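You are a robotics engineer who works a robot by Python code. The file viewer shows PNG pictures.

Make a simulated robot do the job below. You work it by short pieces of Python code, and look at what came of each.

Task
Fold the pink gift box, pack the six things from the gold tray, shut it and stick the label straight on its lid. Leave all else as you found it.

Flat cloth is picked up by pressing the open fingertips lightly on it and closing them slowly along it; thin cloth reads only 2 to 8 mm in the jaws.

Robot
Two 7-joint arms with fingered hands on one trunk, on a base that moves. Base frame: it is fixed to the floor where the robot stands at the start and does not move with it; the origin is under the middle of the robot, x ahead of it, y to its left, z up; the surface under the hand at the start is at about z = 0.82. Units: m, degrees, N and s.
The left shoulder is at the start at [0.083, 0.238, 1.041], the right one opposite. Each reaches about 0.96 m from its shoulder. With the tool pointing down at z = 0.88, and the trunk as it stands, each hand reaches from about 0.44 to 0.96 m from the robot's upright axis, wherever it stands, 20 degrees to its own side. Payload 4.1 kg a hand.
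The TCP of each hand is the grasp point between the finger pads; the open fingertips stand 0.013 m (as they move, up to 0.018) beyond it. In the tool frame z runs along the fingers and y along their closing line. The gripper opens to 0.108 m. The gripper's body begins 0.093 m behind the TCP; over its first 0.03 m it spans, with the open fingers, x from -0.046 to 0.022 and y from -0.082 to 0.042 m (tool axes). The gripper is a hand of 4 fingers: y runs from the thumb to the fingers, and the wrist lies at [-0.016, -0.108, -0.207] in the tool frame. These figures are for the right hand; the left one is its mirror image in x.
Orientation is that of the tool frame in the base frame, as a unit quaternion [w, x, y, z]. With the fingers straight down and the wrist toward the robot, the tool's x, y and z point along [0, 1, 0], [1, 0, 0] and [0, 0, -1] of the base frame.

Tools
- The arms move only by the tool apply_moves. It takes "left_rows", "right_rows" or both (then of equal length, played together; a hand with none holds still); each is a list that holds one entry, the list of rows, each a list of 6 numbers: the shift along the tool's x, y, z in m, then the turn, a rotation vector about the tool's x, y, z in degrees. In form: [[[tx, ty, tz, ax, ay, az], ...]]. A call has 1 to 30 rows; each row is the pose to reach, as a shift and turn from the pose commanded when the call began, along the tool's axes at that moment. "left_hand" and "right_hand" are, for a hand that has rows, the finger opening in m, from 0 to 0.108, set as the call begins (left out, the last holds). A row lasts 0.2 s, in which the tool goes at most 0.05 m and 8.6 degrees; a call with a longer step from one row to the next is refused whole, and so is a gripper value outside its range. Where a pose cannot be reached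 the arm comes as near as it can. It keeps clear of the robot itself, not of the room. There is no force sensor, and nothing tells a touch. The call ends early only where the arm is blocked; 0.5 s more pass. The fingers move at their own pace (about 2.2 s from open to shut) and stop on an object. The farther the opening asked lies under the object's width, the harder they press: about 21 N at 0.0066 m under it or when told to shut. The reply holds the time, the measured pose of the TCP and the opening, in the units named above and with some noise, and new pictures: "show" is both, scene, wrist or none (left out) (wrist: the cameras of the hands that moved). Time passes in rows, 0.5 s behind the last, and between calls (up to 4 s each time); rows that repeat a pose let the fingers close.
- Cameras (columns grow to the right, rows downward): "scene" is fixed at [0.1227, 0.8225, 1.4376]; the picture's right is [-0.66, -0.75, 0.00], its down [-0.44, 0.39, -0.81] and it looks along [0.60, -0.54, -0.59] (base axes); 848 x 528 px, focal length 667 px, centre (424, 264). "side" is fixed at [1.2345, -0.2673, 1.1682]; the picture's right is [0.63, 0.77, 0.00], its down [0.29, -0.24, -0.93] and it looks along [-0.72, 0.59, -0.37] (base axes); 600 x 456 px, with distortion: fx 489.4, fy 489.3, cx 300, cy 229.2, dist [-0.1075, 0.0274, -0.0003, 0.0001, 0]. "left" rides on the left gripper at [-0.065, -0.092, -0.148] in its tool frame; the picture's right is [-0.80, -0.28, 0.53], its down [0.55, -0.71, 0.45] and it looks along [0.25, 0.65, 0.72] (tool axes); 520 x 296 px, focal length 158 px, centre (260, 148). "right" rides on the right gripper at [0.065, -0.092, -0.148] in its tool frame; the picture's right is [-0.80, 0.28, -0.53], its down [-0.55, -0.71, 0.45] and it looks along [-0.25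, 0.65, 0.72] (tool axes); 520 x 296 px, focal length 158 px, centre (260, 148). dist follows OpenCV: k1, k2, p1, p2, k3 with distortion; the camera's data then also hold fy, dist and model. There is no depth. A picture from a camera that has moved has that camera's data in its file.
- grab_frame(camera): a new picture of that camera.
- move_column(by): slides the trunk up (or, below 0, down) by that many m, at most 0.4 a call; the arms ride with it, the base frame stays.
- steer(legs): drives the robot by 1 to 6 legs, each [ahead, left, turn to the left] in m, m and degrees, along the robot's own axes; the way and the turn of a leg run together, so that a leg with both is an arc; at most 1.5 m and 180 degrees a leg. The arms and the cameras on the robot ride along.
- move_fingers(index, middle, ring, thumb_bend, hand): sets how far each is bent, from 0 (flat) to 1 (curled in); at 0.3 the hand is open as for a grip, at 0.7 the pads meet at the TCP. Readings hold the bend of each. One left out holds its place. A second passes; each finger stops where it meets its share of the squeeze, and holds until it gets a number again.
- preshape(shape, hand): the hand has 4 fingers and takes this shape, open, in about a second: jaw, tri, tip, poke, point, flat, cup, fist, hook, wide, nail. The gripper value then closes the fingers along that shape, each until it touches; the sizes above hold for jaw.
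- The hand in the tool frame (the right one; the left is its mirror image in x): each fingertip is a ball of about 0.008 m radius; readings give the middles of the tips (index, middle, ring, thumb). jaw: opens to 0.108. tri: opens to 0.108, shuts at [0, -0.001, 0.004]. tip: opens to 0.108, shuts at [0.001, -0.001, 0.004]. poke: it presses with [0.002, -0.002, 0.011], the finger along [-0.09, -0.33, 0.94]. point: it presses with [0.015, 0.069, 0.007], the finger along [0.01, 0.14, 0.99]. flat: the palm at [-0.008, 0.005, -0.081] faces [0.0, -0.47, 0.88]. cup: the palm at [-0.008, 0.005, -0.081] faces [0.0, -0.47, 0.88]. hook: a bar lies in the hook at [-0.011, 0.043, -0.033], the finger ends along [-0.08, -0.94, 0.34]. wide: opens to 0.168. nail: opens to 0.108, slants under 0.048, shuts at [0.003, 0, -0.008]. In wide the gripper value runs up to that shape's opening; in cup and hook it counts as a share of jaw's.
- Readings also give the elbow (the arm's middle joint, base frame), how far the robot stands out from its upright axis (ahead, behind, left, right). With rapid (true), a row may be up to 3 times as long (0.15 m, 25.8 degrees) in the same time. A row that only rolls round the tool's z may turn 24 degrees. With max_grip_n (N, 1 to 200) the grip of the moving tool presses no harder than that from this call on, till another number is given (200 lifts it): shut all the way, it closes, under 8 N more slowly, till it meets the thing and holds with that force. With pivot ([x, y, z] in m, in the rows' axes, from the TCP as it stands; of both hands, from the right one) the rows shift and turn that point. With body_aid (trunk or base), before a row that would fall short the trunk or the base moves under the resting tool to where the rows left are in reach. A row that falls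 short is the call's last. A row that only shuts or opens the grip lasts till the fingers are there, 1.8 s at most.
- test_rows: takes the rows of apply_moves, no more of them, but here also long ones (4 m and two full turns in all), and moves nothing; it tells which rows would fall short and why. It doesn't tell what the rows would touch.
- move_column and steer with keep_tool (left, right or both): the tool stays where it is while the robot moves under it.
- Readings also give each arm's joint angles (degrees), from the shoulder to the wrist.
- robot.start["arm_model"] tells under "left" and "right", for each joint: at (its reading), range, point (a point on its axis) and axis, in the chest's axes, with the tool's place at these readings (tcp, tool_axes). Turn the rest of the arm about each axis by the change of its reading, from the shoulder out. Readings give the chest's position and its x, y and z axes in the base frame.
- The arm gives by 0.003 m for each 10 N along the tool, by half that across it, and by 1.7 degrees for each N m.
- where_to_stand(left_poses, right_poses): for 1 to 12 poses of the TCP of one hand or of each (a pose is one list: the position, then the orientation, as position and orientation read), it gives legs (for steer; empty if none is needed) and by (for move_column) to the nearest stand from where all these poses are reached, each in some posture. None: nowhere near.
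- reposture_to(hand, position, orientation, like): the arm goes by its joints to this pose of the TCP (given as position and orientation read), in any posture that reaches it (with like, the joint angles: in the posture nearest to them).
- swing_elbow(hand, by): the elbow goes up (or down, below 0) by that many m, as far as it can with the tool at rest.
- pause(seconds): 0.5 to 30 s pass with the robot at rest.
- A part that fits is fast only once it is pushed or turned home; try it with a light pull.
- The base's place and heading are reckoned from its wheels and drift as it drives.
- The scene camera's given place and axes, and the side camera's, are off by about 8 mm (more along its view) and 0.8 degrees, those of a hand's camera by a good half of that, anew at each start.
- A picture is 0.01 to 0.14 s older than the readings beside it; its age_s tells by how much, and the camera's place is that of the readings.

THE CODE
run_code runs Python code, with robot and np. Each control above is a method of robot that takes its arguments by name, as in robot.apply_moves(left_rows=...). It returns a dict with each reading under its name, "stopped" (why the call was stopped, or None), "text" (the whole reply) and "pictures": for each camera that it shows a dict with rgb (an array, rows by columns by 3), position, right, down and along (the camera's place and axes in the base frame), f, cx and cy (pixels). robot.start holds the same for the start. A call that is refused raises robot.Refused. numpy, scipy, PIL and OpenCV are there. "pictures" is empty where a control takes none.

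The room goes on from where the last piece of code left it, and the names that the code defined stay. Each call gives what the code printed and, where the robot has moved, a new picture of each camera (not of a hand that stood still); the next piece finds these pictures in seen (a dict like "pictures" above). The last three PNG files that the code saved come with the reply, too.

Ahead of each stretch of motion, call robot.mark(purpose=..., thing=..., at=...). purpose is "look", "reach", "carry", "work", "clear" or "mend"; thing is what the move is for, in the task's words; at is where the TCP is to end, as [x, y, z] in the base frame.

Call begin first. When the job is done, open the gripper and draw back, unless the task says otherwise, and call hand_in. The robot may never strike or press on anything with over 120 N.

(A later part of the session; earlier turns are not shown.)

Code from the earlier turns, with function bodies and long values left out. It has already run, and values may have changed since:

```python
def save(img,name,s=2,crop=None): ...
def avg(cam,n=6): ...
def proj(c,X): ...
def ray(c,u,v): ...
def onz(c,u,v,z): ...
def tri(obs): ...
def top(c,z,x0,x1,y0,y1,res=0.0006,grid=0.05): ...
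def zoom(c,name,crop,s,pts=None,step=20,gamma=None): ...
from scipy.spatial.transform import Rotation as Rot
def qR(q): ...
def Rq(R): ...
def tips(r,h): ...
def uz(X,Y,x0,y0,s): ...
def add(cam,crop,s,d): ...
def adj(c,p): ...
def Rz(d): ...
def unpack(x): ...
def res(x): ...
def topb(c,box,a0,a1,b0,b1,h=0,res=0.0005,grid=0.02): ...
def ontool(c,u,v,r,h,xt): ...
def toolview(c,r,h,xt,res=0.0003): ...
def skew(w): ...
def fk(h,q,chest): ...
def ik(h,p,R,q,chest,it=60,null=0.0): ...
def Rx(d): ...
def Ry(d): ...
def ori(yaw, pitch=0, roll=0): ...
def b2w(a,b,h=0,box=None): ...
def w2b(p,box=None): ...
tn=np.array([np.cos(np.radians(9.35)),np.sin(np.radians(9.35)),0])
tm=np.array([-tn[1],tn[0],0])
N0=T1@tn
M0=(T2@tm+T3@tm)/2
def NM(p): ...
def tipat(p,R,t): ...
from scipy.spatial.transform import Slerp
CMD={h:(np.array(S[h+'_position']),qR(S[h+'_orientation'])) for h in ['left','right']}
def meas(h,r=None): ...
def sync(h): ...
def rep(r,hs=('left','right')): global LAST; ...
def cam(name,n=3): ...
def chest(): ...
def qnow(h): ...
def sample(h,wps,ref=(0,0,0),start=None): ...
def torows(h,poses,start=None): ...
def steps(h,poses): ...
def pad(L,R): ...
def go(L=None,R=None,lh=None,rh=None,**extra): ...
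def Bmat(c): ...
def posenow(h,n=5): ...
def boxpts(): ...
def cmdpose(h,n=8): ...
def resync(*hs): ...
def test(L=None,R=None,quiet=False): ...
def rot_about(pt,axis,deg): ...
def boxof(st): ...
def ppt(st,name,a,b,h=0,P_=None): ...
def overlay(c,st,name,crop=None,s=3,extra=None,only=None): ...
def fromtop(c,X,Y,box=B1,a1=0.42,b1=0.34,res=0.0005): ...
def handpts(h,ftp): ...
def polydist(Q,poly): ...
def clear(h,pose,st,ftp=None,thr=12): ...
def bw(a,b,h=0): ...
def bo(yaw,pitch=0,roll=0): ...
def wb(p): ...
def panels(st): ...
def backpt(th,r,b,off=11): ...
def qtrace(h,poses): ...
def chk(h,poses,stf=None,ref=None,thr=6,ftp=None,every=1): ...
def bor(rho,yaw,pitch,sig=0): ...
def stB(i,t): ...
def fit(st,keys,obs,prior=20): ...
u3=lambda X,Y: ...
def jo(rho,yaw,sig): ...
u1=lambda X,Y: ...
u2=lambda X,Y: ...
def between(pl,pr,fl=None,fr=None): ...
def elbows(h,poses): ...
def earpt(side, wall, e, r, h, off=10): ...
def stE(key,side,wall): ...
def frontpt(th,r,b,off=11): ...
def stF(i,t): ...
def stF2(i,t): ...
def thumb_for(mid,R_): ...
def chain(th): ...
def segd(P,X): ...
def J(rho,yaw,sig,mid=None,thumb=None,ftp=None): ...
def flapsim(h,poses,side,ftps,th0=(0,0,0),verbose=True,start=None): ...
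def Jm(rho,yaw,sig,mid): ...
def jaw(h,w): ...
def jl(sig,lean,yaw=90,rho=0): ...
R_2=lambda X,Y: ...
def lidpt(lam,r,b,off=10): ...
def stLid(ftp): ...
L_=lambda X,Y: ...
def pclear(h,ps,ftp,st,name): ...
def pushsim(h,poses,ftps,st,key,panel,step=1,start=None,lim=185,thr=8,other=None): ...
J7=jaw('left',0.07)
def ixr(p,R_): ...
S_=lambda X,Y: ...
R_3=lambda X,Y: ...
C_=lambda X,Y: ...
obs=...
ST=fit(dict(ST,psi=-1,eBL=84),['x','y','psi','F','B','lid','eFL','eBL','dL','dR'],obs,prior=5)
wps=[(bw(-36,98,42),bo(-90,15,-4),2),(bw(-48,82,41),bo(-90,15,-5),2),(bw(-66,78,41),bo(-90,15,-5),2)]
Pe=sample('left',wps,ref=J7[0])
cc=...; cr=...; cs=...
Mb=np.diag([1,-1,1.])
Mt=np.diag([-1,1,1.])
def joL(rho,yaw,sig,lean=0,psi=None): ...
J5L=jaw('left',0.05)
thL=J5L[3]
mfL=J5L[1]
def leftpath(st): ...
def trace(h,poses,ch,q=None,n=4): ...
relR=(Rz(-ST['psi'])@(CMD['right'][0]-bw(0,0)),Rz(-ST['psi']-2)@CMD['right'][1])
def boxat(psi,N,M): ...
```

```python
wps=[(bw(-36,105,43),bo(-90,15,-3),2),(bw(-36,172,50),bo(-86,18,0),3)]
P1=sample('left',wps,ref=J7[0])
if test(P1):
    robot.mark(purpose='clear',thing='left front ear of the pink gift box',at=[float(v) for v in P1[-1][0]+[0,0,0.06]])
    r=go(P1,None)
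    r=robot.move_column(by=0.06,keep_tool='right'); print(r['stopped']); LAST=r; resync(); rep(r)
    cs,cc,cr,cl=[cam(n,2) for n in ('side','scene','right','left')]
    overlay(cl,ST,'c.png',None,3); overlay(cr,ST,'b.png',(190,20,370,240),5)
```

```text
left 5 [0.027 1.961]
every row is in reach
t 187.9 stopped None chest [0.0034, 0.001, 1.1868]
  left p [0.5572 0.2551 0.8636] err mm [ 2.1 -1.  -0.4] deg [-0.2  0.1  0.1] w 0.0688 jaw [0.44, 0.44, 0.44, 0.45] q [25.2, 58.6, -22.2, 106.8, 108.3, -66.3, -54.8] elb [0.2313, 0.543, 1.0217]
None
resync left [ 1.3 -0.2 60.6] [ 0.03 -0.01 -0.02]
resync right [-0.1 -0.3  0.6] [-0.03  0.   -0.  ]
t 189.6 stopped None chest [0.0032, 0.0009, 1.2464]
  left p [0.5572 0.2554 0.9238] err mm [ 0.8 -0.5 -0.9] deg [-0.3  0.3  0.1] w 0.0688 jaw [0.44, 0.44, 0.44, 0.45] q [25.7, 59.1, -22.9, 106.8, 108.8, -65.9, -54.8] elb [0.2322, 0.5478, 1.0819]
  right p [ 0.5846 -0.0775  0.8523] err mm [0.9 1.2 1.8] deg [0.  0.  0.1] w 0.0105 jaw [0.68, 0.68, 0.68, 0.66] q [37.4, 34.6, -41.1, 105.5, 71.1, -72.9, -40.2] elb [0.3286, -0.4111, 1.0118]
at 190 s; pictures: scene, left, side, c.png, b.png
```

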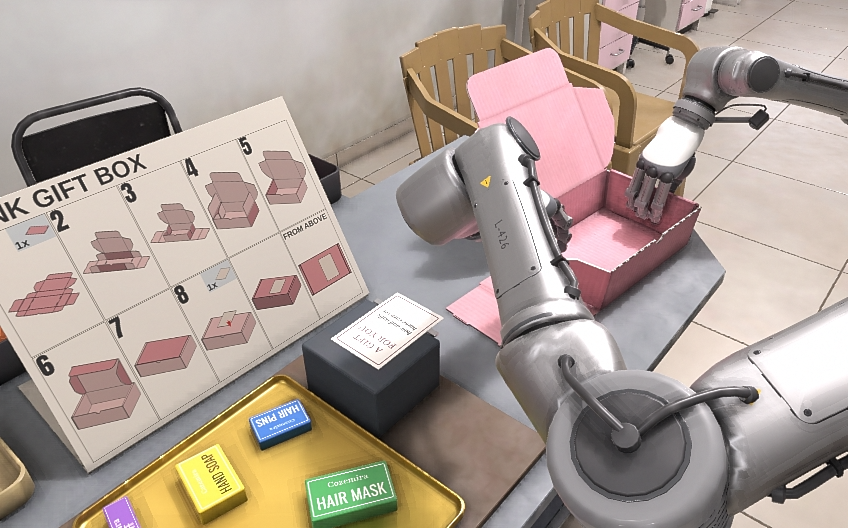

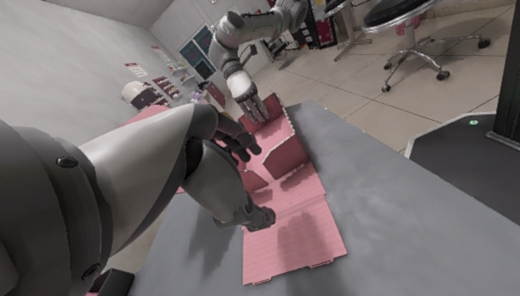

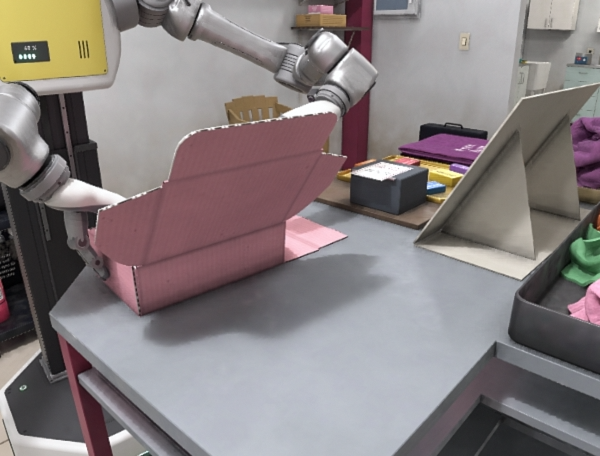

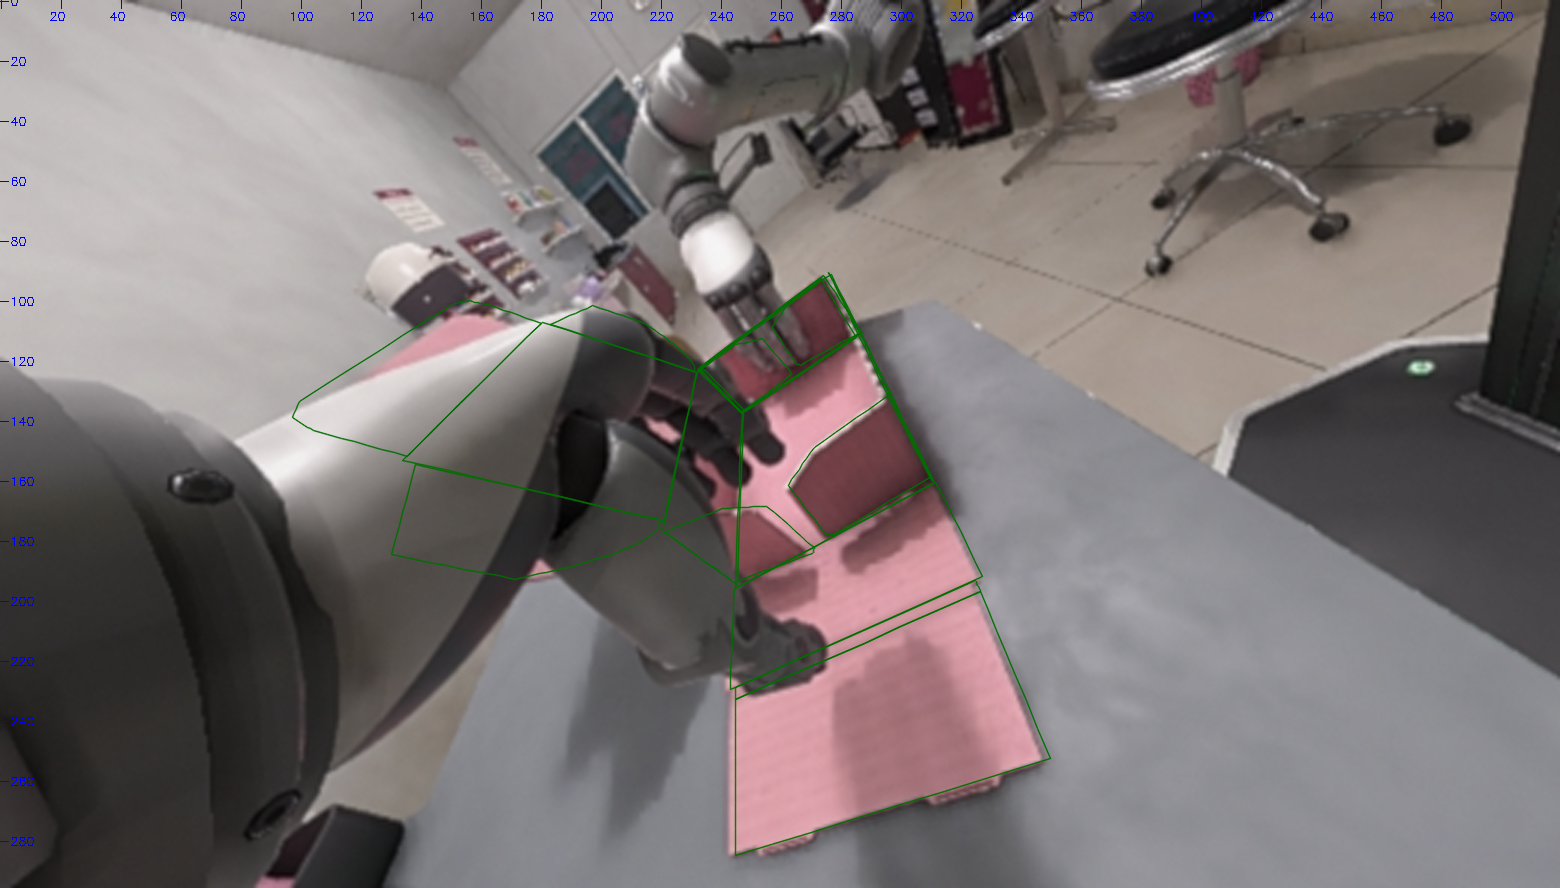

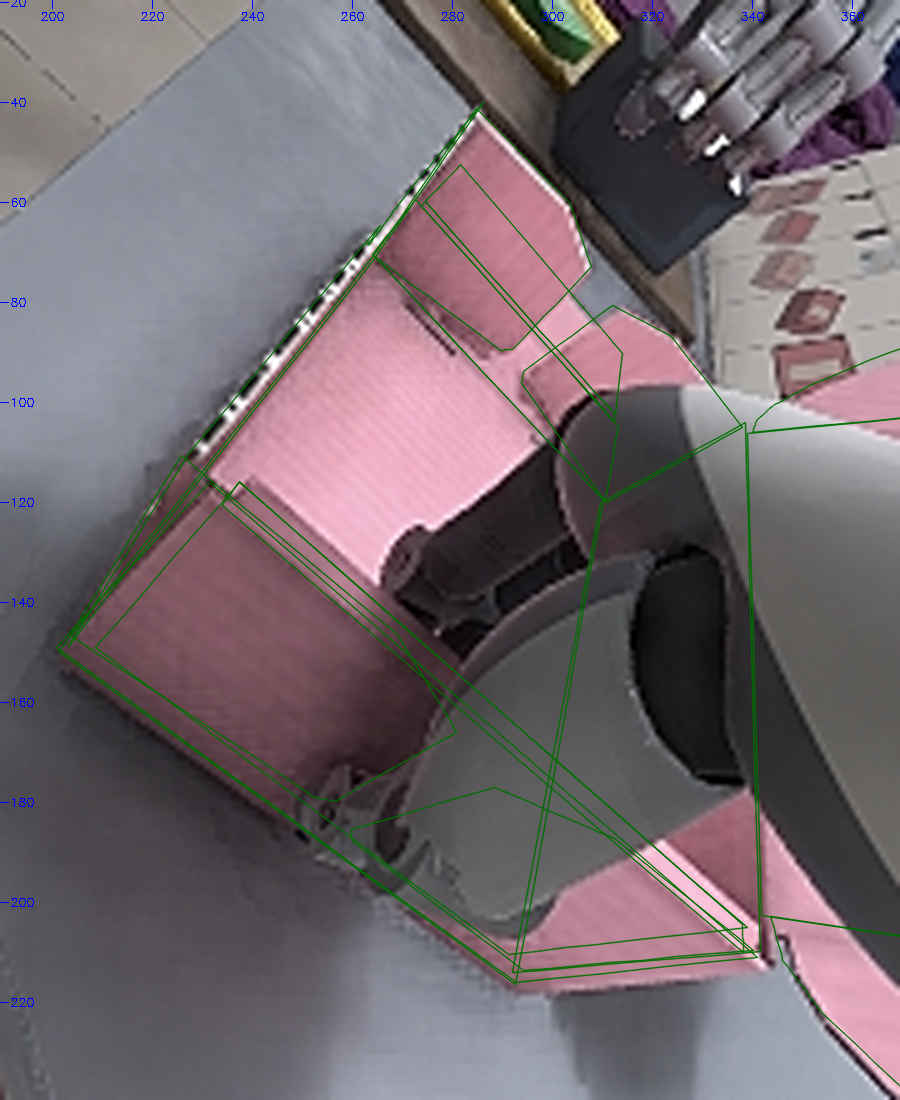

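```python
STn=boxat(28,85,200)
p0,R0=CMD['right']; rel=Rz(-ST['psi'])@(p0-bw(0,0))
pt=b2w(0,0,0,boxof(STn))+Rz(28)@rel; pt[2]=p0[2]+0.001; Rt=Rz(28.5)@R0
Rp=sample('right',[(pt,Rt,12)])
Bn=lambda *p:b2w(*p,box=boxof(STn))
Rn=joL(-20,68,12,psi=28)
mid0=CMD['left'][0]+CMD['left'][1]@mfL; Rm_=Slerp([0,1],Rot.from_matrix([CMD['left'][1],Rn]))
Lp=sample('left',[(np.array([0.475,0.255,0.945]),Rm_(0.35).as_matrix(),4),(np.array([0.375,0.275,0.935]),Rm_(0.7).as_matrix(),4),(Bn(-42,316,60),Rn,4)],ref=mfL)
Q=qtrace('left',Lp); Qr=qtrace('right',Rp)
for i in range(12):
    u=np.linalg.norm(Rp[i][0]-p0)/np.linalg.norm(pt-p0); ps_=2+26*u; c_=Rp[i][0]-Rz(ps_)@rel; s=dict(ST,x=c_[0],y=c_[1],psi=ps_)
    print(i,round(ps_),clear('left',Lp[i],s,J5L,25),np.round(Q[i]).astype(int),np.round(Qr[i]).astype(int))
print(np.round(elbows('left',Lp)[::3],2)); print(np.round(elbows('right',Rp)[::4],2))
test(Lp,Rp)
```

```text
0 3  [ 17  61 -18 111 112 -60 -56   0] [ 38  34 -41 104  72 -73 -42   0]
1 5  [  8  62 -12 115 115 -54 -58   0] [ 38  35 -41 104  74 -74 -44   0]
2 7  [ -1  61  -6 119 119 -49 -61   0] [ 38  35 -42 104  75 -74 -47   0]
3 10  [-10  59   0 122 123 -46 -65   0] [ 39  35 -42 103  77 -75 -50   0]
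4 12  [-18  54   5 124 126 -44 -70   0] [ 39  35 -42 103  79 -76 -52   0]
5 15  [-25  48   9 125 131 -44 -75   0] [ 40  36 -42 102  81 -77 -55   0]
6 18  [-31  42  13 125 135 -46 -81   0] [ 40  36 -42 102  83 -78 -58   0]
7 20  [-35  35  15 124 138 -48 -85   0] [ 41  36 -42 101  84 -80 -61   0]
8 23  [-38  29  16 123 141 -50 -89   0] [ 41  36 -43 101  86 -81 -63   0]
9 25  [-40  23  16 120 144 -53 -93   0] [ 42  36 -43 100  87 -82 -65   0]
10 27  [-41  17  16 116 147 -57 -96   0] [ 42  36 -43 100  88 -83 -67   0]
11 28  [-41  12  16 112 149 -60 -99   0] [ 42  36 -43 100  88 -83 -69   0]
[[   0.19    0.56    1.08 -146.27  110.9 ]
 [   0.05    0.57    1.05 -283.89  121.51]
 [  -0.09    0.49    1.   -436.95  125.14]
 [  -0.16    0.37    0.97 -524.3   120.13]]
[[   0.33   -0.41    1.01 -166.43  104.25]
 [   0.34   -0.41    1.02 -159.45  102.62]
 [   0.35   -0.41    1.03 -150.5   100.57]]
left 12 [0.029 7.291]
right 12 [0.003 2.952]
every row is in reach
at 190 s; pictures: scene, side
```

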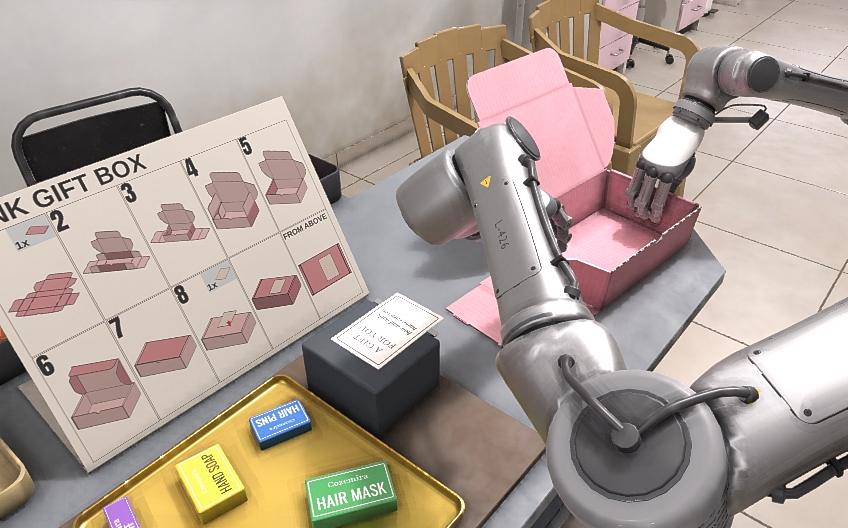

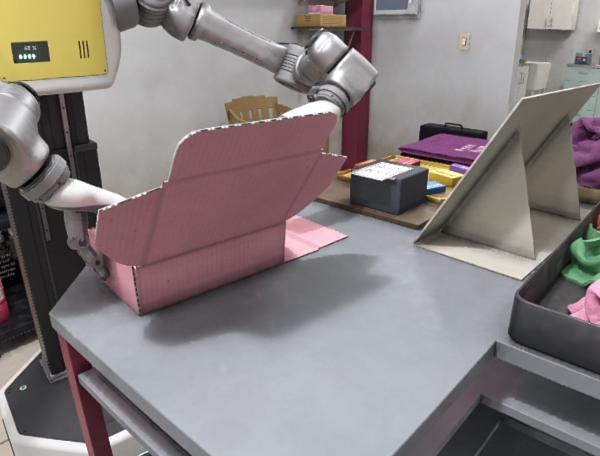

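```python
import inspect
print({k:(round(v,3) if isinstance(v,float) else v) for k,v in ST.items()})
print(len(Lp),len(Rp))
print(test(Lp,Rp))
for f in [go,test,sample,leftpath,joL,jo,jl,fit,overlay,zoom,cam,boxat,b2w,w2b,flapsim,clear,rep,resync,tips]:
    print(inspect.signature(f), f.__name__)
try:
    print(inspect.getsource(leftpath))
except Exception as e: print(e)
cs=cam('scene',4); cd=cam('side',4)
overlay(cs,ST,'s.png',(150,100,750,528),2)
overlay(cd,ST,'d.png',(0,0,600,456),2)
```

```text
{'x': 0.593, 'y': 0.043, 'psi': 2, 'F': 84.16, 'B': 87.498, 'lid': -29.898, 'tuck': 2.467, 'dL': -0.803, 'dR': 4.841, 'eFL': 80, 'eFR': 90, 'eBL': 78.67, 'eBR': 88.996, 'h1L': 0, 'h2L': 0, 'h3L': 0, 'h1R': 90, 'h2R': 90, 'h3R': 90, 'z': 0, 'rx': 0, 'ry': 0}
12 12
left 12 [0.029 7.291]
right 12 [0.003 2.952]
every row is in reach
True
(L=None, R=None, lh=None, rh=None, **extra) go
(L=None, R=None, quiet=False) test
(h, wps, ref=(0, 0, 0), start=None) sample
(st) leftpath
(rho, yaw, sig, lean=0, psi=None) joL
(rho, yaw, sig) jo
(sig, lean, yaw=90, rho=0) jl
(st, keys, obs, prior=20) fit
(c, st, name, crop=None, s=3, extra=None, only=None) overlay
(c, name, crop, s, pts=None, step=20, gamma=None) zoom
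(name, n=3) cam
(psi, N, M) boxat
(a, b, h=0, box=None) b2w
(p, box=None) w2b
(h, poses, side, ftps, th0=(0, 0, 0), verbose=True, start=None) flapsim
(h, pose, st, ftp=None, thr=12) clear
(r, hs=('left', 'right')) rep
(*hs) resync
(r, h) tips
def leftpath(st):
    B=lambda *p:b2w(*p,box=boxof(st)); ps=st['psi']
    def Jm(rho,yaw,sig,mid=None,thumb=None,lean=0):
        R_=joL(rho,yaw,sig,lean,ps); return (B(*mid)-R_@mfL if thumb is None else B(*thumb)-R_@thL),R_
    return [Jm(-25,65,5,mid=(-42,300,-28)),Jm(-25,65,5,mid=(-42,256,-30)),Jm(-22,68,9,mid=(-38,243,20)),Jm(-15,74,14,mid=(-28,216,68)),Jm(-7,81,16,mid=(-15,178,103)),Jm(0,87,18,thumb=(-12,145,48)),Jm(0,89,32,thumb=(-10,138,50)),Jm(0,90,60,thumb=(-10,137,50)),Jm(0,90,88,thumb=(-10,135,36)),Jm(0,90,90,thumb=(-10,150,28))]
at 190 s; pictures: scene, side, s.png, d.png
```

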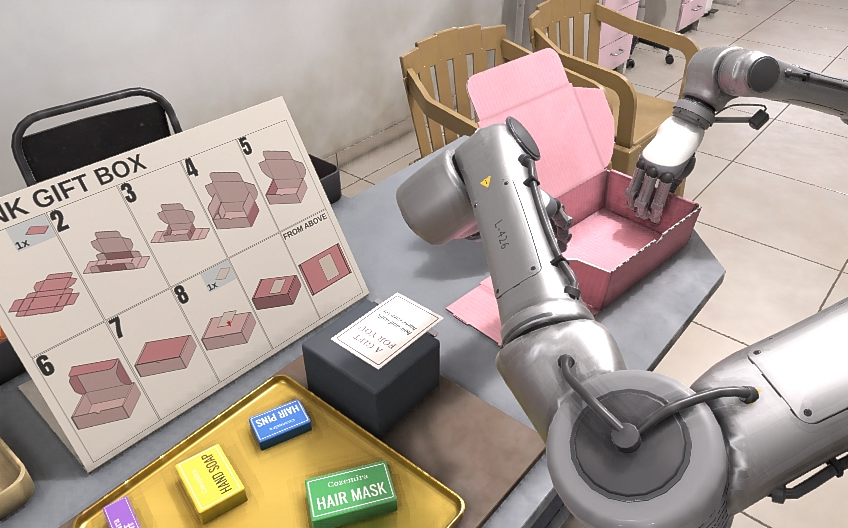

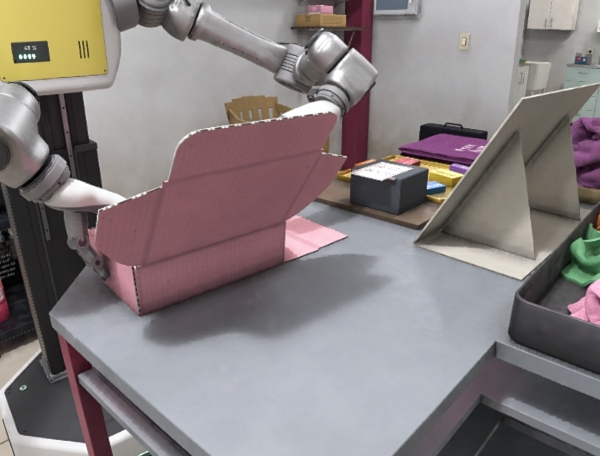

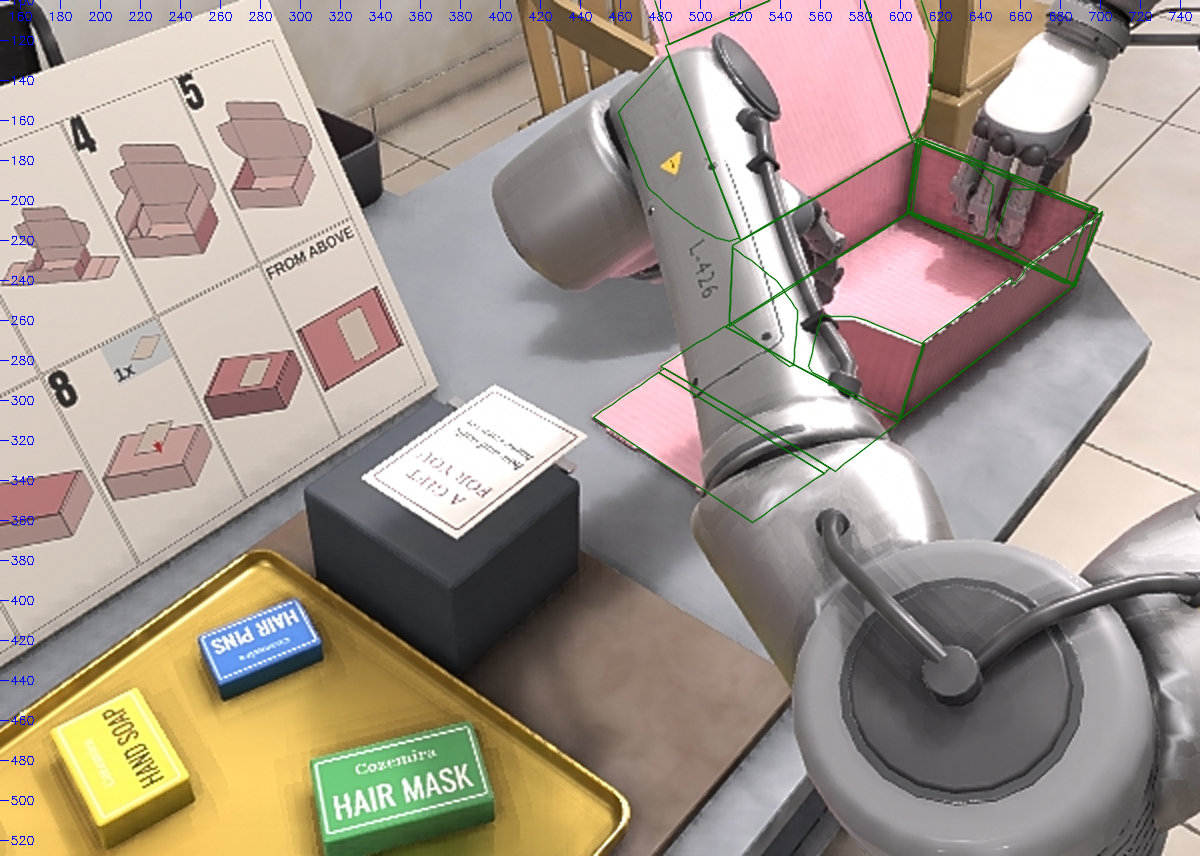

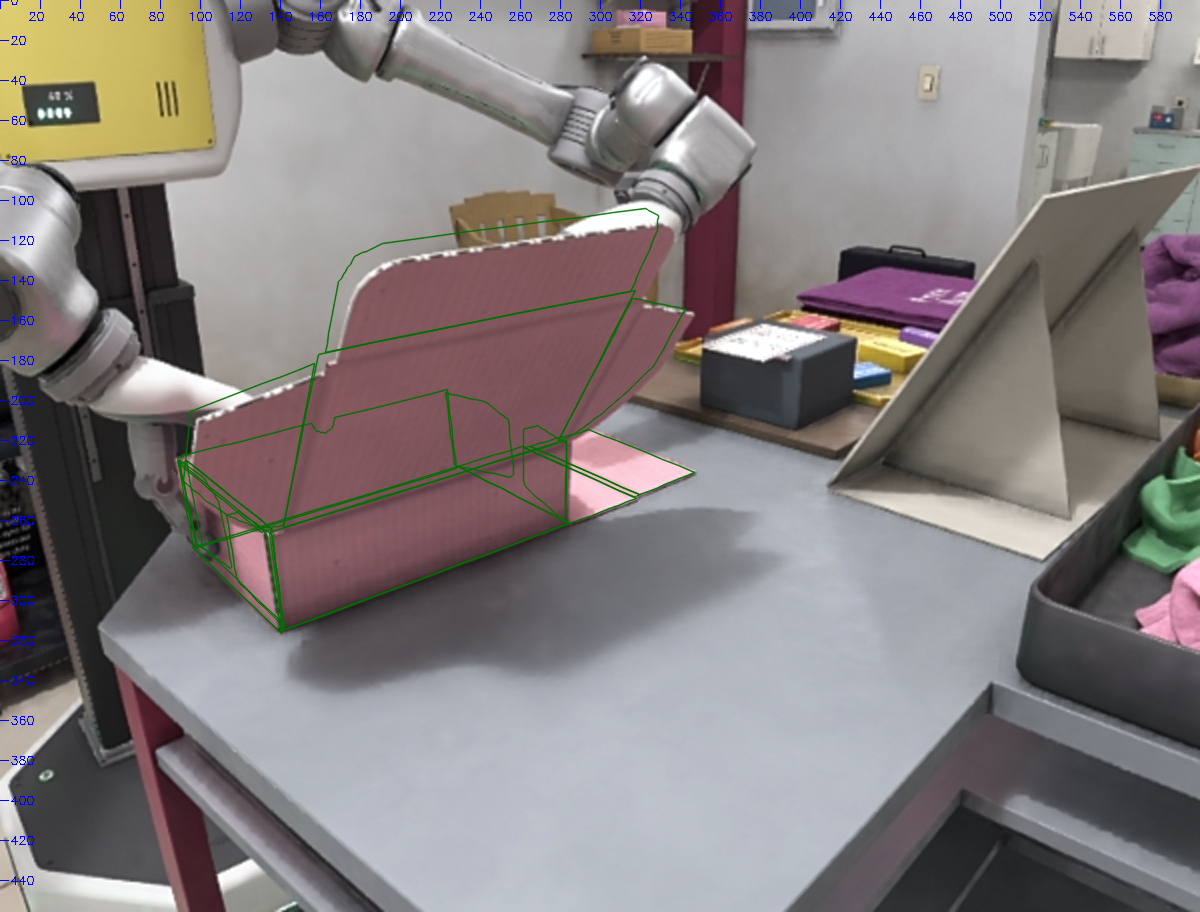

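```python
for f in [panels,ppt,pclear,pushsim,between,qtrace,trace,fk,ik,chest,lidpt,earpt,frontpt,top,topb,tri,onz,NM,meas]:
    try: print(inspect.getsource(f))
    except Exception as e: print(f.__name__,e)
print(STn)
print(Lp[-1],Rp[-1]); print(CMD)
```

```text
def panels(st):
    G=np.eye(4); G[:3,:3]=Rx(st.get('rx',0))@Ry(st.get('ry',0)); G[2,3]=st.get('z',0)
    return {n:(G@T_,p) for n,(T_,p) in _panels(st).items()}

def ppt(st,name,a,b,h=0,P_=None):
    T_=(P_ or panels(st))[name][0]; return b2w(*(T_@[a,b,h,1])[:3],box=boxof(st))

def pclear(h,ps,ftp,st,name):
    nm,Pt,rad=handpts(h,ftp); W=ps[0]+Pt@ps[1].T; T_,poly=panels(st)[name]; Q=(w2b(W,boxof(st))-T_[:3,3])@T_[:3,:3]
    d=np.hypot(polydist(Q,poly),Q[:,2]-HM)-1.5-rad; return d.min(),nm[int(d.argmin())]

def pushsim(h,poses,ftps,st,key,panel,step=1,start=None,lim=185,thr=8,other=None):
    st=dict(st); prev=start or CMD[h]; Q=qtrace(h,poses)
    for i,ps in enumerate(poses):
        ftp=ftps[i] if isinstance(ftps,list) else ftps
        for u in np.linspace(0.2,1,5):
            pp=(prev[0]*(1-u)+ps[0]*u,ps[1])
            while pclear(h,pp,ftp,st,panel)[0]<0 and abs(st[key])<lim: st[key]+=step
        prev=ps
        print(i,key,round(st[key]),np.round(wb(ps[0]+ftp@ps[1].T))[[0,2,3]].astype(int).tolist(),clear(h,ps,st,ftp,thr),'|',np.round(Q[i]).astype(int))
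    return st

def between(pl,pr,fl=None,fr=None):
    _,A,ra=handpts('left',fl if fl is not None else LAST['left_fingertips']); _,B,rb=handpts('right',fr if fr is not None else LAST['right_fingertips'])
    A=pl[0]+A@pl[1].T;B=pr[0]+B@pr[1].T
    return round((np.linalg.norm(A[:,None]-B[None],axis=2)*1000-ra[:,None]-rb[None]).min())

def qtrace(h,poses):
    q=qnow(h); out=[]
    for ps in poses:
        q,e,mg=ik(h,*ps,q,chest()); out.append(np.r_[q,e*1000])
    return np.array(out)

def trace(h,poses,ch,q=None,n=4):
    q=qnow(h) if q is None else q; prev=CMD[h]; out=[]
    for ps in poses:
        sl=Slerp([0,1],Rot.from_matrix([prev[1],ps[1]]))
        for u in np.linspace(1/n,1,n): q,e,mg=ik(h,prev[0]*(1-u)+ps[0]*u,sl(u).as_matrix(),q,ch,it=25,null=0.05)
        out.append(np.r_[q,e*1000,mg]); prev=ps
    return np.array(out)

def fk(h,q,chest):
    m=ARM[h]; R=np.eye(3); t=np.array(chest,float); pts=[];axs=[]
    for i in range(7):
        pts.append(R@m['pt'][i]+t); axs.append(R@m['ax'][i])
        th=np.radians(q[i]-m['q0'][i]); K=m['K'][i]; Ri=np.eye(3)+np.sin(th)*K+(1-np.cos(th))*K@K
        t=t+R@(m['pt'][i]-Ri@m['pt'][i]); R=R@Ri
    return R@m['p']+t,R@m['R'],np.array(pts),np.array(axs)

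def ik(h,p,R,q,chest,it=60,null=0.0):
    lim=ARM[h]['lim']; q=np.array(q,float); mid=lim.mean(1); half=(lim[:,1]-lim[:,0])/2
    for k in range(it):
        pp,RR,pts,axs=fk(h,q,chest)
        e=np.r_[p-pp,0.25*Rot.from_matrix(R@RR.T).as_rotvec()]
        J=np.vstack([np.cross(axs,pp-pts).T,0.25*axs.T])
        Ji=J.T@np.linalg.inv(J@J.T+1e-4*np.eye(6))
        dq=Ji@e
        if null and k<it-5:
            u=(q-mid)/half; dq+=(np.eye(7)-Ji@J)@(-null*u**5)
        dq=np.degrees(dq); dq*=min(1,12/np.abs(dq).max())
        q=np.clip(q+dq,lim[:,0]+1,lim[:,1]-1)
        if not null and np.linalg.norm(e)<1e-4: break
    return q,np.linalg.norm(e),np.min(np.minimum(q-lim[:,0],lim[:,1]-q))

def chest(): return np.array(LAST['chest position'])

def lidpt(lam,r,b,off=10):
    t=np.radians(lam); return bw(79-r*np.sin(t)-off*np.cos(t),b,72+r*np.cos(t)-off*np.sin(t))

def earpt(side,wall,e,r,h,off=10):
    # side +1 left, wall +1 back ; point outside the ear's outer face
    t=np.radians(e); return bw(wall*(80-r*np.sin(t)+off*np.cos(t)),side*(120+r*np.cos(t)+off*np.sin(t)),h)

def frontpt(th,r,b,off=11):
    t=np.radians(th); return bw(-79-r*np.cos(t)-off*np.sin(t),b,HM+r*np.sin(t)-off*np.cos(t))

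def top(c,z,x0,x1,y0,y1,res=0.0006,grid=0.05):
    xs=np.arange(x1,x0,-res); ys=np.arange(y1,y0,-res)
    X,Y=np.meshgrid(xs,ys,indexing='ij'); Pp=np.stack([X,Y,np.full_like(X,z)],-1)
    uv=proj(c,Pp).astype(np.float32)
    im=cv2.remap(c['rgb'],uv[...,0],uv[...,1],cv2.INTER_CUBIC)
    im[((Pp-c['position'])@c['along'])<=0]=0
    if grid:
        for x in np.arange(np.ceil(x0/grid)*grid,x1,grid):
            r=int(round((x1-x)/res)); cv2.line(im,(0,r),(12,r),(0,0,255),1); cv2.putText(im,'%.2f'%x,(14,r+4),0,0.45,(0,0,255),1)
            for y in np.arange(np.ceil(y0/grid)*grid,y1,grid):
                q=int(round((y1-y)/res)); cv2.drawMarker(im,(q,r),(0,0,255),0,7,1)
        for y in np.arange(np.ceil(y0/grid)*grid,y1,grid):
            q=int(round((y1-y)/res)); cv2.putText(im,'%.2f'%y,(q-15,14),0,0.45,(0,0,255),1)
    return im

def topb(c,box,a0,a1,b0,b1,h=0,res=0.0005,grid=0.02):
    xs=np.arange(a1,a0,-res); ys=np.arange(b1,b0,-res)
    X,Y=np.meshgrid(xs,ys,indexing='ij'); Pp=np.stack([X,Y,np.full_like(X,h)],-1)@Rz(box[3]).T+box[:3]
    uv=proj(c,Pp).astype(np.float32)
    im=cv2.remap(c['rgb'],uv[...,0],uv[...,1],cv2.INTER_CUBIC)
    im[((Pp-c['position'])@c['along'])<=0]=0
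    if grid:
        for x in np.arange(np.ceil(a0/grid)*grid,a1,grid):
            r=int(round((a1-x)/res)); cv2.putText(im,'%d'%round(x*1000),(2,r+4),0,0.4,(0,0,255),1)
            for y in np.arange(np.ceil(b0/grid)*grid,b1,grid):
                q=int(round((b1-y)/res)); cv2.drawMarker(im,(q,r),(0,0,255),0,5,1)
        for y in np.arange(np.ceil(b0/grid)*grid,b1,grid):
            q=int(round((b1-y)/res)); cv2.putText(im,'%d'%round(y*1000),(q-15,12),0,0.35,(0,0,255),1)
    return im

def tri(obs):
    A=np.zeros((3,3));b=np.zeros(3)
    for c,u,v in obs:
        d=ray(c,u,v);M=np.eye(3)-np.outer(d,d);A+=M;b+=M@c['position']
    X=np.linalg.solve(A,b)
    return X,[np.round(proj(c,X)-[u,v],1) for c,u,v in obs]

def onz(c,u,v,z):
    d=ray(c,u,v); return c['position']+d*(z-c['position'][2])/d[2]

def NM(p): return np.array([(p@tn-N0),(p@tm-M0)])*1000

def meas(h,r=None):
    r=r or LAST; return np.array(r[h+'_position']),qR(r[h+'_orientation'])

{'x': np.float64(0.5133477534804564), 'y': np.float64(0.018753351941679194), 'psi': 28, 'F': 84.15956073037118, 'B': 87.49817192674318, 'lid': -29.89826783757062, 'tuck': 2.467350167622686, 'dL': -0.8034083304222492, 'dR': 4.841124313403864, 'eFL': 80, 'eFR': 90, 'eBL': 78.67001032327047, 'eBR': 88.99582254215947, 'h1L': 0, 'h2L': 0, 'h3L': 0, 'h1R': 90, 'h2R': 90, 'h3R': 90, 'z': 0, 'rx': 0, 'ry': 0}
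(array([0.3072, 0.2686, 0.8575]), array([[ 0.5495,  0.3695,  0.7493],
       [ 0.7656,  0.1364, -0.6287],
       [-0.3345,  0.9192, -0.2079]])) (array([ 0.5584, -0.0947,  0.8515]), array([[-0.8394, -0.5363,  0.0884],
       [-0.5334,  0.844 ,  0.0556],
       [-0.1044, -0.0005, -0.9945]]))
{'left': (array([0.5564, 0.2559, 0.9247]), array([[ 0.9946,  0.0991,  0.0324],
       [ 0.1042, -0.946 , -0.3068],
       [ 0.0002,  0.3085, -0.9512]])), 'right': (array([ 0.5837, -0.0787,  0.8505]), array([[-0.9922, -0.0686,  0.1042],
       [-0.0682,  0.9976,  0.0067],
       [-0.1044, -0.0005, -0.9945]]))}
at 190 s; pictures: none, as the robot has not moved
```

```python
robot.mark(purpose='reach',thing='left side wall of the pink gift box',at=[round(float(v),3) for v in Lp[-1][0]])
r=go(Lp,Rp,lh=0.05)
ST=dict(STn); BOX=boxof(ST)
cs=cam('scene',4); cd=cam('side',4); cl=cam('left',3)
overlay(cs,ST,'s.png',(430,40,848,420),3)
overlay(cd,ST,'d.png',(60,80,420,340),3)
overlay(cl,ST,'l.png',None,2)
```

```text
t 192.7 stopped None chest [0.0024, 0.0006, 1.2461]
  left p [0.3066 0.2667 0.8569] err mm [-0.6 -1.9 -0.6] deg [-0.1 -0.2  0.2] w 0.0507 jaw [0.52, 0.51, 0.51, 0.5] q [-40.7, 10.2, 17.0, 111.9, 148.3, -61.2, -98.9] elb [-0.1702, 0.2926, 0.9434]
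  right p [ 0.5581 -0.095   0.8514] err mm [-0.3 -0.3 -0.1] deg [ 0.1  0.2 -0.1] w 0.0099 jaw [0.68, 0.68, 0.68, 0.67] q [42.1, 36.2, -42.8, 100.3, 88.3, -83.2, -68.1] elb [0.3472, -0.4123, 1.0368]
at 193 s; pictures: scene, right, left, side, s.png, d.png, l.png
```

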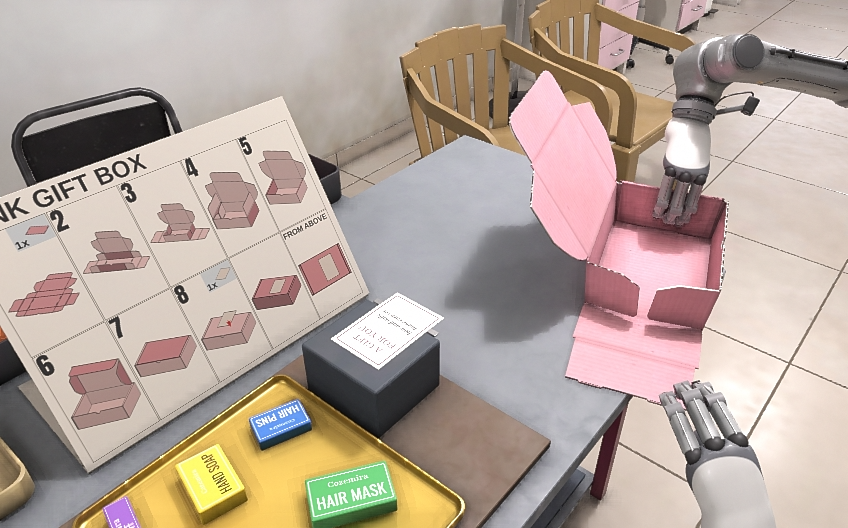

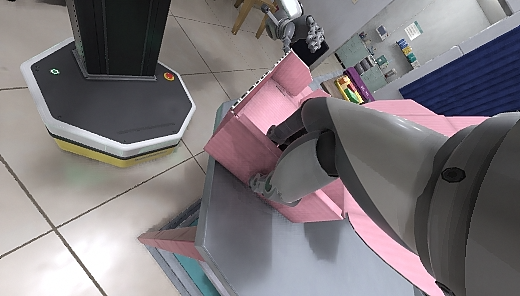

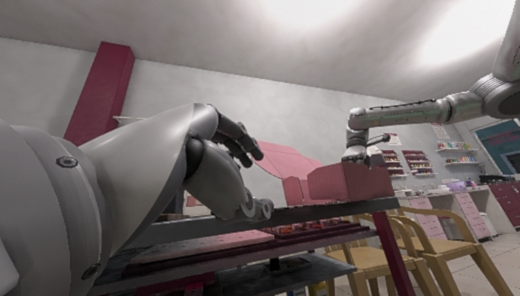

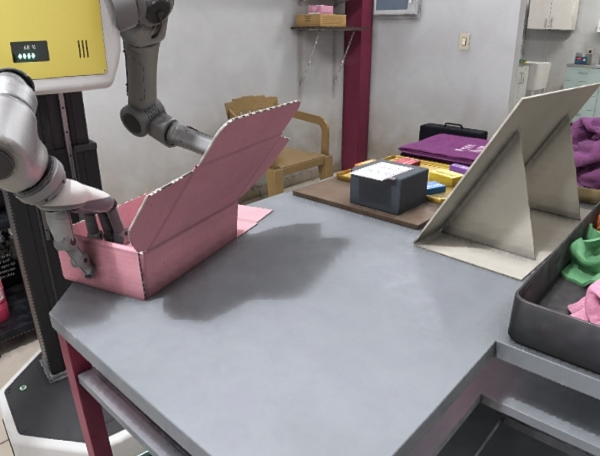

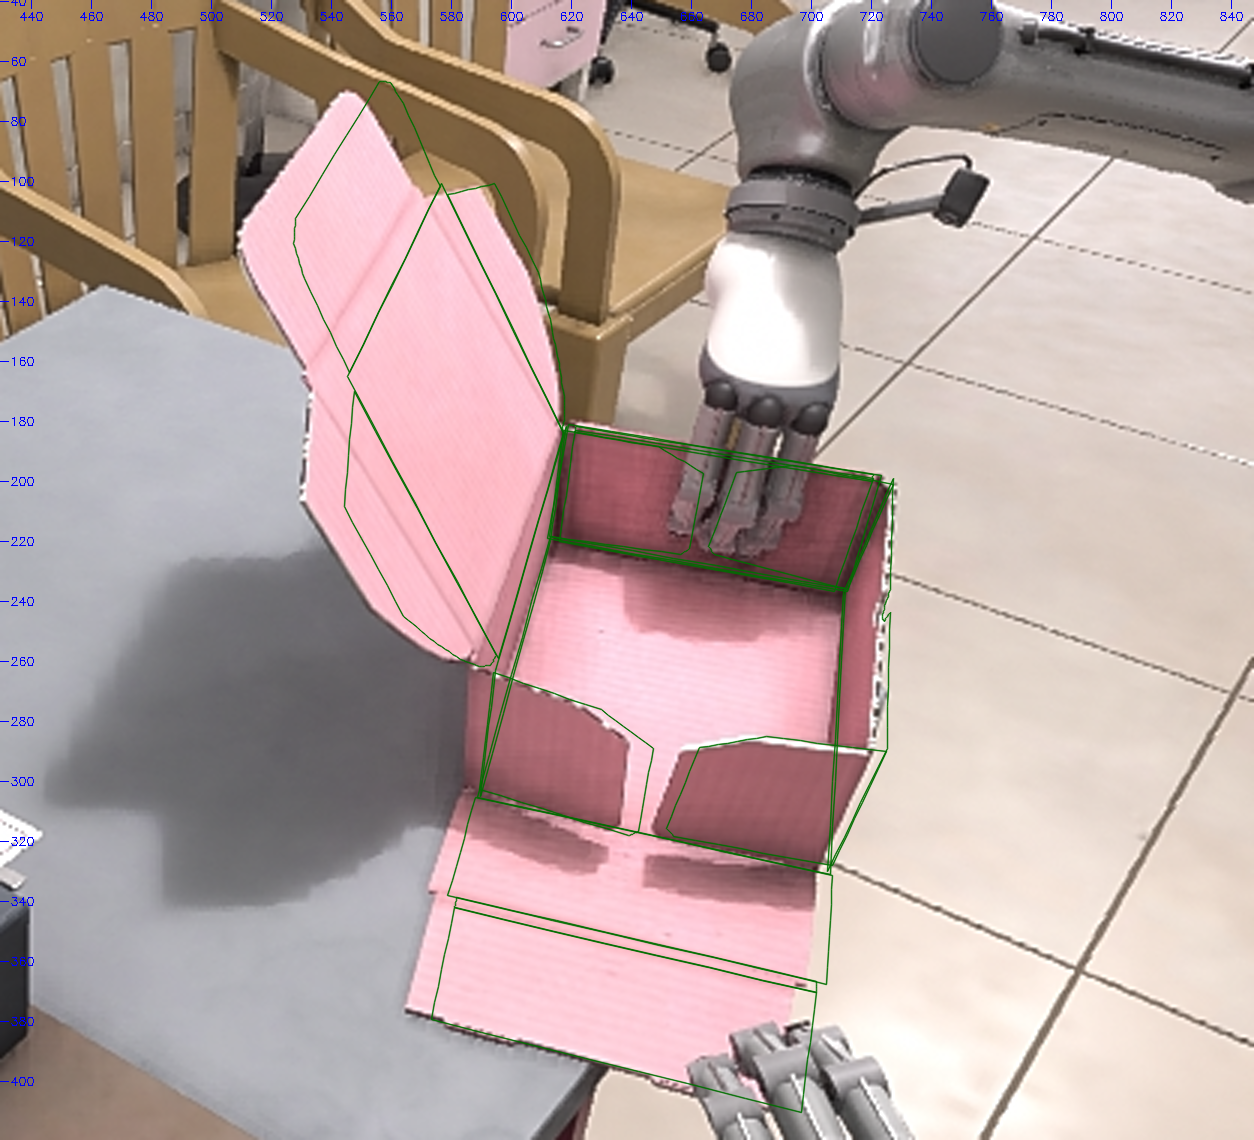

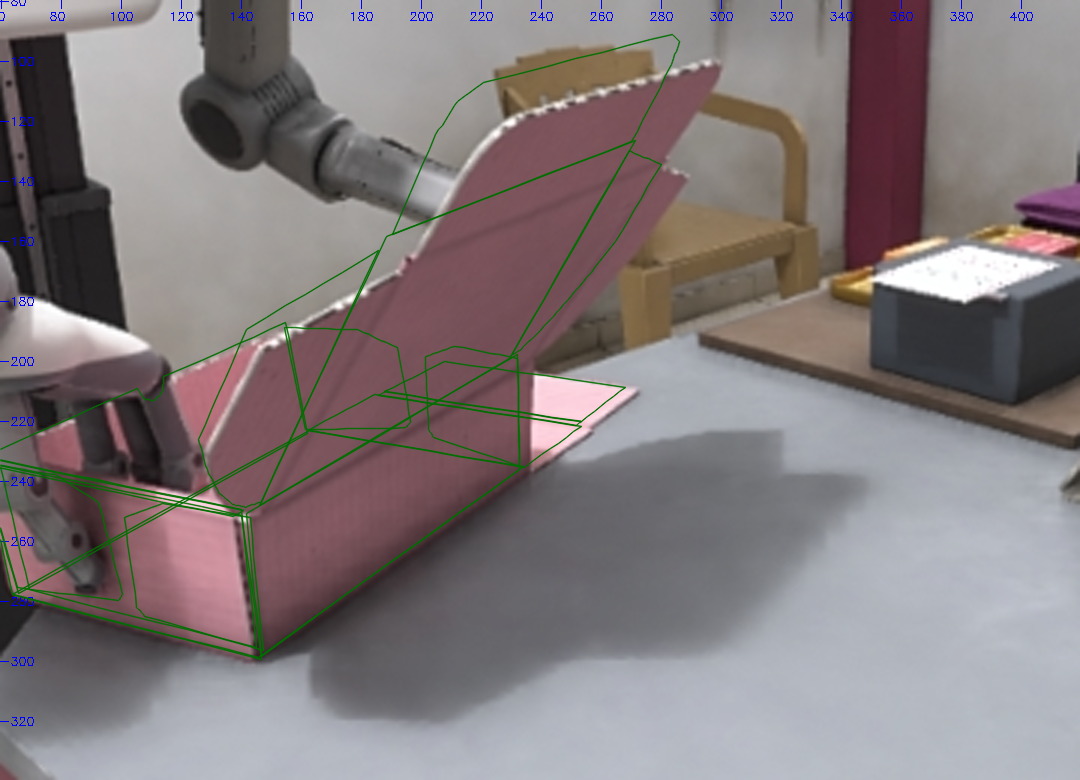

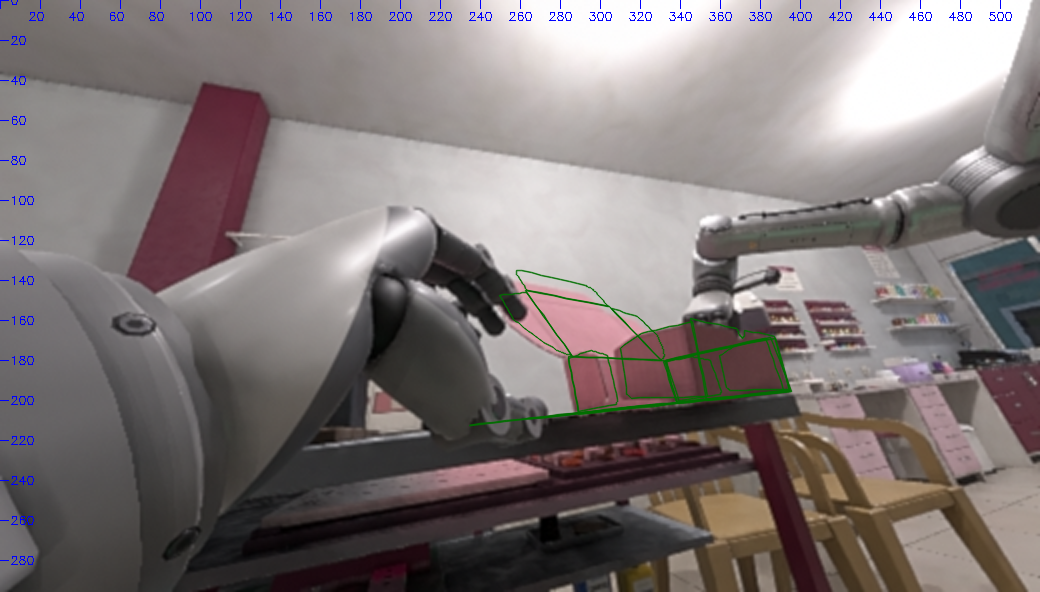

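```python
S=lambda X,Y:np.array(uz(X,Y,430,40,3)); D=lambda X,Y:np.array(uz(X,Y,60,80,3))
obs=[(cs,'iL',73,274,S(405,1011)),(cs,'oL',80,196,S(429,892)),(cs,'oL',-80,196,S(806,985)),(cs,'oL',-80,123,S(818,868)),(cs,'F',-152.6,120,S(869,752)),(cs,'B',152,120,S(470,667)),(cs,'dL',276.7,175.6,S(301,498)),(cs,'dR',276.7,-175.6,S(478,187)),
(cd,'iL',73,274,D(639,392)),(cd,'oR',80,-123,D(258,658)),(cd,'dL',276.7,175.6,D(690,175)),(cd,'dR',276.7,-175.6,D(262,345))]
ST=fit(ST,['x','y','psi','F','B','lid','dL','dR'],obs); BOX=boxof(ST)
overlay(cs,ST,'s.png',(540,220,760,420),6)
print(NM(BOX[:3]), wb(meas('right')[0]))
for a,b in [(-73,274),(73,274),(-80,123),(-80,-123),(0,274),(-42,256)]: print((a,b),np.round(NM(bw(a,b,0))))
LP=leftpath(ST)
poses=sample('left',[(LP[0][0],LP[0][1],4),(LP[1][0],LP[1][1],3),(LP[2][0],LP[2][1],3),(LP[3][0],LP[3][1],3),(LP[4][0],LP[4][1],3),(LP[5][0],LP[5][1],3),(LP[6][0],LP[6][1],3),(LP[7][0],LP[7][1],5),(LP[8][0],LP[8][1],5)])
ths=flapsim('left',poses,1,J5L)
print(np.round(qtrace('left',poses)).astype(int)[::2])
```

```text
{'x': 0.515, 'y': 0.021, 'psi': 26.2473, 'F': 84.5446, 'B': 83.2558, 'lid': -31.6151, 'dL': 4.9932, 'dR': 9.6896} res [ 0.2 -0.2  0.  -1.  -0.4 -0.3 -0.3  2.8  0.3 -0.9 -0.1 -1.  -0.1  0.9 -0.3 -0.3 -0.2 -1.  -0.1  0.4 -0.8 -0.2  0.1 -0.2]
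[ 87.0097 201.9402] [ -12.656  -123.0885   28.    ]
(-73, 274) [-62. 443.]
(73, 274) [ 77. 485.]
(-80, 123) [-25. 296.]
(-80, -123) [46. 61.]
(0, 274) [  7. 464.]
(-42, 256) [-28. 435.]
0 th [0 0 0] mid [-51 312  27] thumb [-84 311 -30] past tip -35 
1 th [0 0 0] mid [-48 309   0] thumb [-81 305 -57] past tip -32 
2 th [0 0 0] mid [-45 305 -20] thumb [-78 299 -76] past tip -28 
3 th [0 0 0] mid [-42 300 -28] thumb [-76 291 -84] past tip -22 
4 th [0 0 0] mid [-41 287 -29] thumb [-75 278 -85] past tip -9 
5 th [0 0 0] mid [-42 268 -30] thumb [-76 260 -86] past tip 8 index/iL 4
6 th [1 0 0] mid [-42 256 -30] thumb [-76 247 -86] past tip 21 index/iL 2
7 th [3 3 2] mid [-41 251 -21] thumb [-74 245 -77] past tip 29 index/iL 1
8 th [9 5 4] mid [-40 247   0] thumb [-73 243 -57] past tip 34 index/iL 1
9 th [14  7  6] mid [-38 243  20] thumb [-71 241 -37] past tip 35 index/iL 0
10 th [23  8  7] mid [-36 236  37] thumb [-67 237 -21] past tip 39 index/iL 0
11 th [30 11  9] mid [-32 226  53] thumb [-62 232  -5] past tip 41 index/iL 0
12 th [37 14 11] mid [-28 216  68] thumb [-56 225   9] past tip 42 index/iL 0
13 th [42 17 15] mid [-24 205  82] thumb [-49 217  22] past tip 40 index/iL 0
14 th [47 21 18] mid [-19 192  95] thumb [-41 207  35] past tip 36 index/iL 0, middle/iL 5
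15 th [51 25 22] mid [-15 178 103] thumb [-33 195  42] past tip 35 index/iL 0, middle/iL 3
16 th [57 30 26] mid [-10 159 106] thumb [-25 178  45] past tip 36 index/iL 0, middle/iL 2
17 th [63 35 30] mid [ -5 138 109] thumb [-17 158  47] past tip 34 thumb/oL 0, index/iL 0, middle/iL 1
18 th [77 29 25] mid [ -4 124 110] thumb [-12 145  48] past tip 39 wrist/table 4, thumb/eFL 3, thumb/oL 0, index/iL 0, middle/iL 1
19 th [81 30 26] mid [ -3 115 108] thumb [-11 141  49] past tip 40 thumb/eFL -1, thumb/oL 0, index/iL 0, middle/iL 1
20 th [83 32 27] mid [ -2 108 107] thumb [-10 139  49] past tip 39 thumb/eFL -3, thumb/oL 0, index/iL 0, middle/iL 1
21 th [84 35 29] mid [ -2 102 105] thumb [-10 138  50] past tip 38 thumb/eFL -5, thumb/oL 0, index/iL 1, middle/iL 0, ring/iL 5
22 th [85 38 33] mid [ -2  96 102] thumb [-10 138  51] past tip 37 thumb/eFL -5, thumb/oL 0, index/iL 1, middle/iL 0, ring/iL 5
23 th [85 42 36] mid [-2 91 98] thumb [-10 137  51] past tip 36 thumb/eFL -5, thumb/oL 0, index/iL 1, middle/iL 0, ring/iL 5
24 th [85 46 40] mid [-2 87 93] thumb [-10 137  51] past tip 34 thumb/eFL -5, thumb/oL 0, index/iL 1, middle/iL 0, ring/iL 4
25 th [86 50 44] mid [-3 83 87] thumb [-10 137  50] past tip 32 thumb/eFL -5, thumb/oL 0, index/iL 1, middle/iL 0, ring/iL 4
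26 th [86 53 48] mid [-3 79 81] thumb [-10 137  50] past tip 30 thumb/eFL -6, thumb/oL 0, index/iL 1, middle/iL 0, ring/iL 4
27 th [86 57 52] mid [-3 76 74] thumb [-10 137  49] past tip 28 thumb/eFL -6, thumb/oL 0, index/iL 1, middle/iL 0, ring/iL 4
28 th [86 61 56] mid [-3 74 66] thumb [-10 137  47] past tip 25 thumb/eFL -6, thumb/oL 0, index/iL 1, middle/iL 0, ring/iL 4
29 th [86 64 60] mid [-3 72 57] thumb [-10 136  44] past tip 21 thumb/eFL -6, thumb/oL 0, index/iL 1, middle/iL 0, ring/iL 4
30 th [86 68 64] mid [-3 70 47] thumb [-10 136  40] past tip 16 thumb/eFL -7, thumb/oL 0, index/iL 1, middle/iL 0, ring/iL 4
31 th [87 71 68] mid [-3 69 37] thumb [-10 135  36] past tip 11 thumb/eFL -7, thumb/oL 0, index/iL 1, middle/iL 0, ring/iL 4
[[ -37    9   17  104  149  -65 -101    0]
 [ -32    6   18   91  150  -73 -104    0]
 [ -30    4   17   88  150  -74 -105    0]
 [ -29    2   15   89  148  -72 -107    0]
 [ -31    4   13   98  146  -65 -104    0]
 [ -33    8   11  107  143  -59 -100    0]
 [ -31   14    8  114  138  -54  -96    0]
 [ -26   18    6  117  136  -53  -93    0]
 [ -20   21    3  117  132  -53  -92    0]
 [ -14   23    0  115  129  -54  -91    0]
 [ -12   30   -6  121  120  -44  -81    0]
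 [  -8   40  -15  127  105  -34  -64    0]
 [  -2   47  -25  133   78  -30  -37    0]
 [   2   45  -28  135   61  -42  -20    0]
 [   7   43  -32  135   51  -55   -9    0]
 [  14   41  -37  134   47  -67   -2    0]]
at 193 s; pictures: s.png
```

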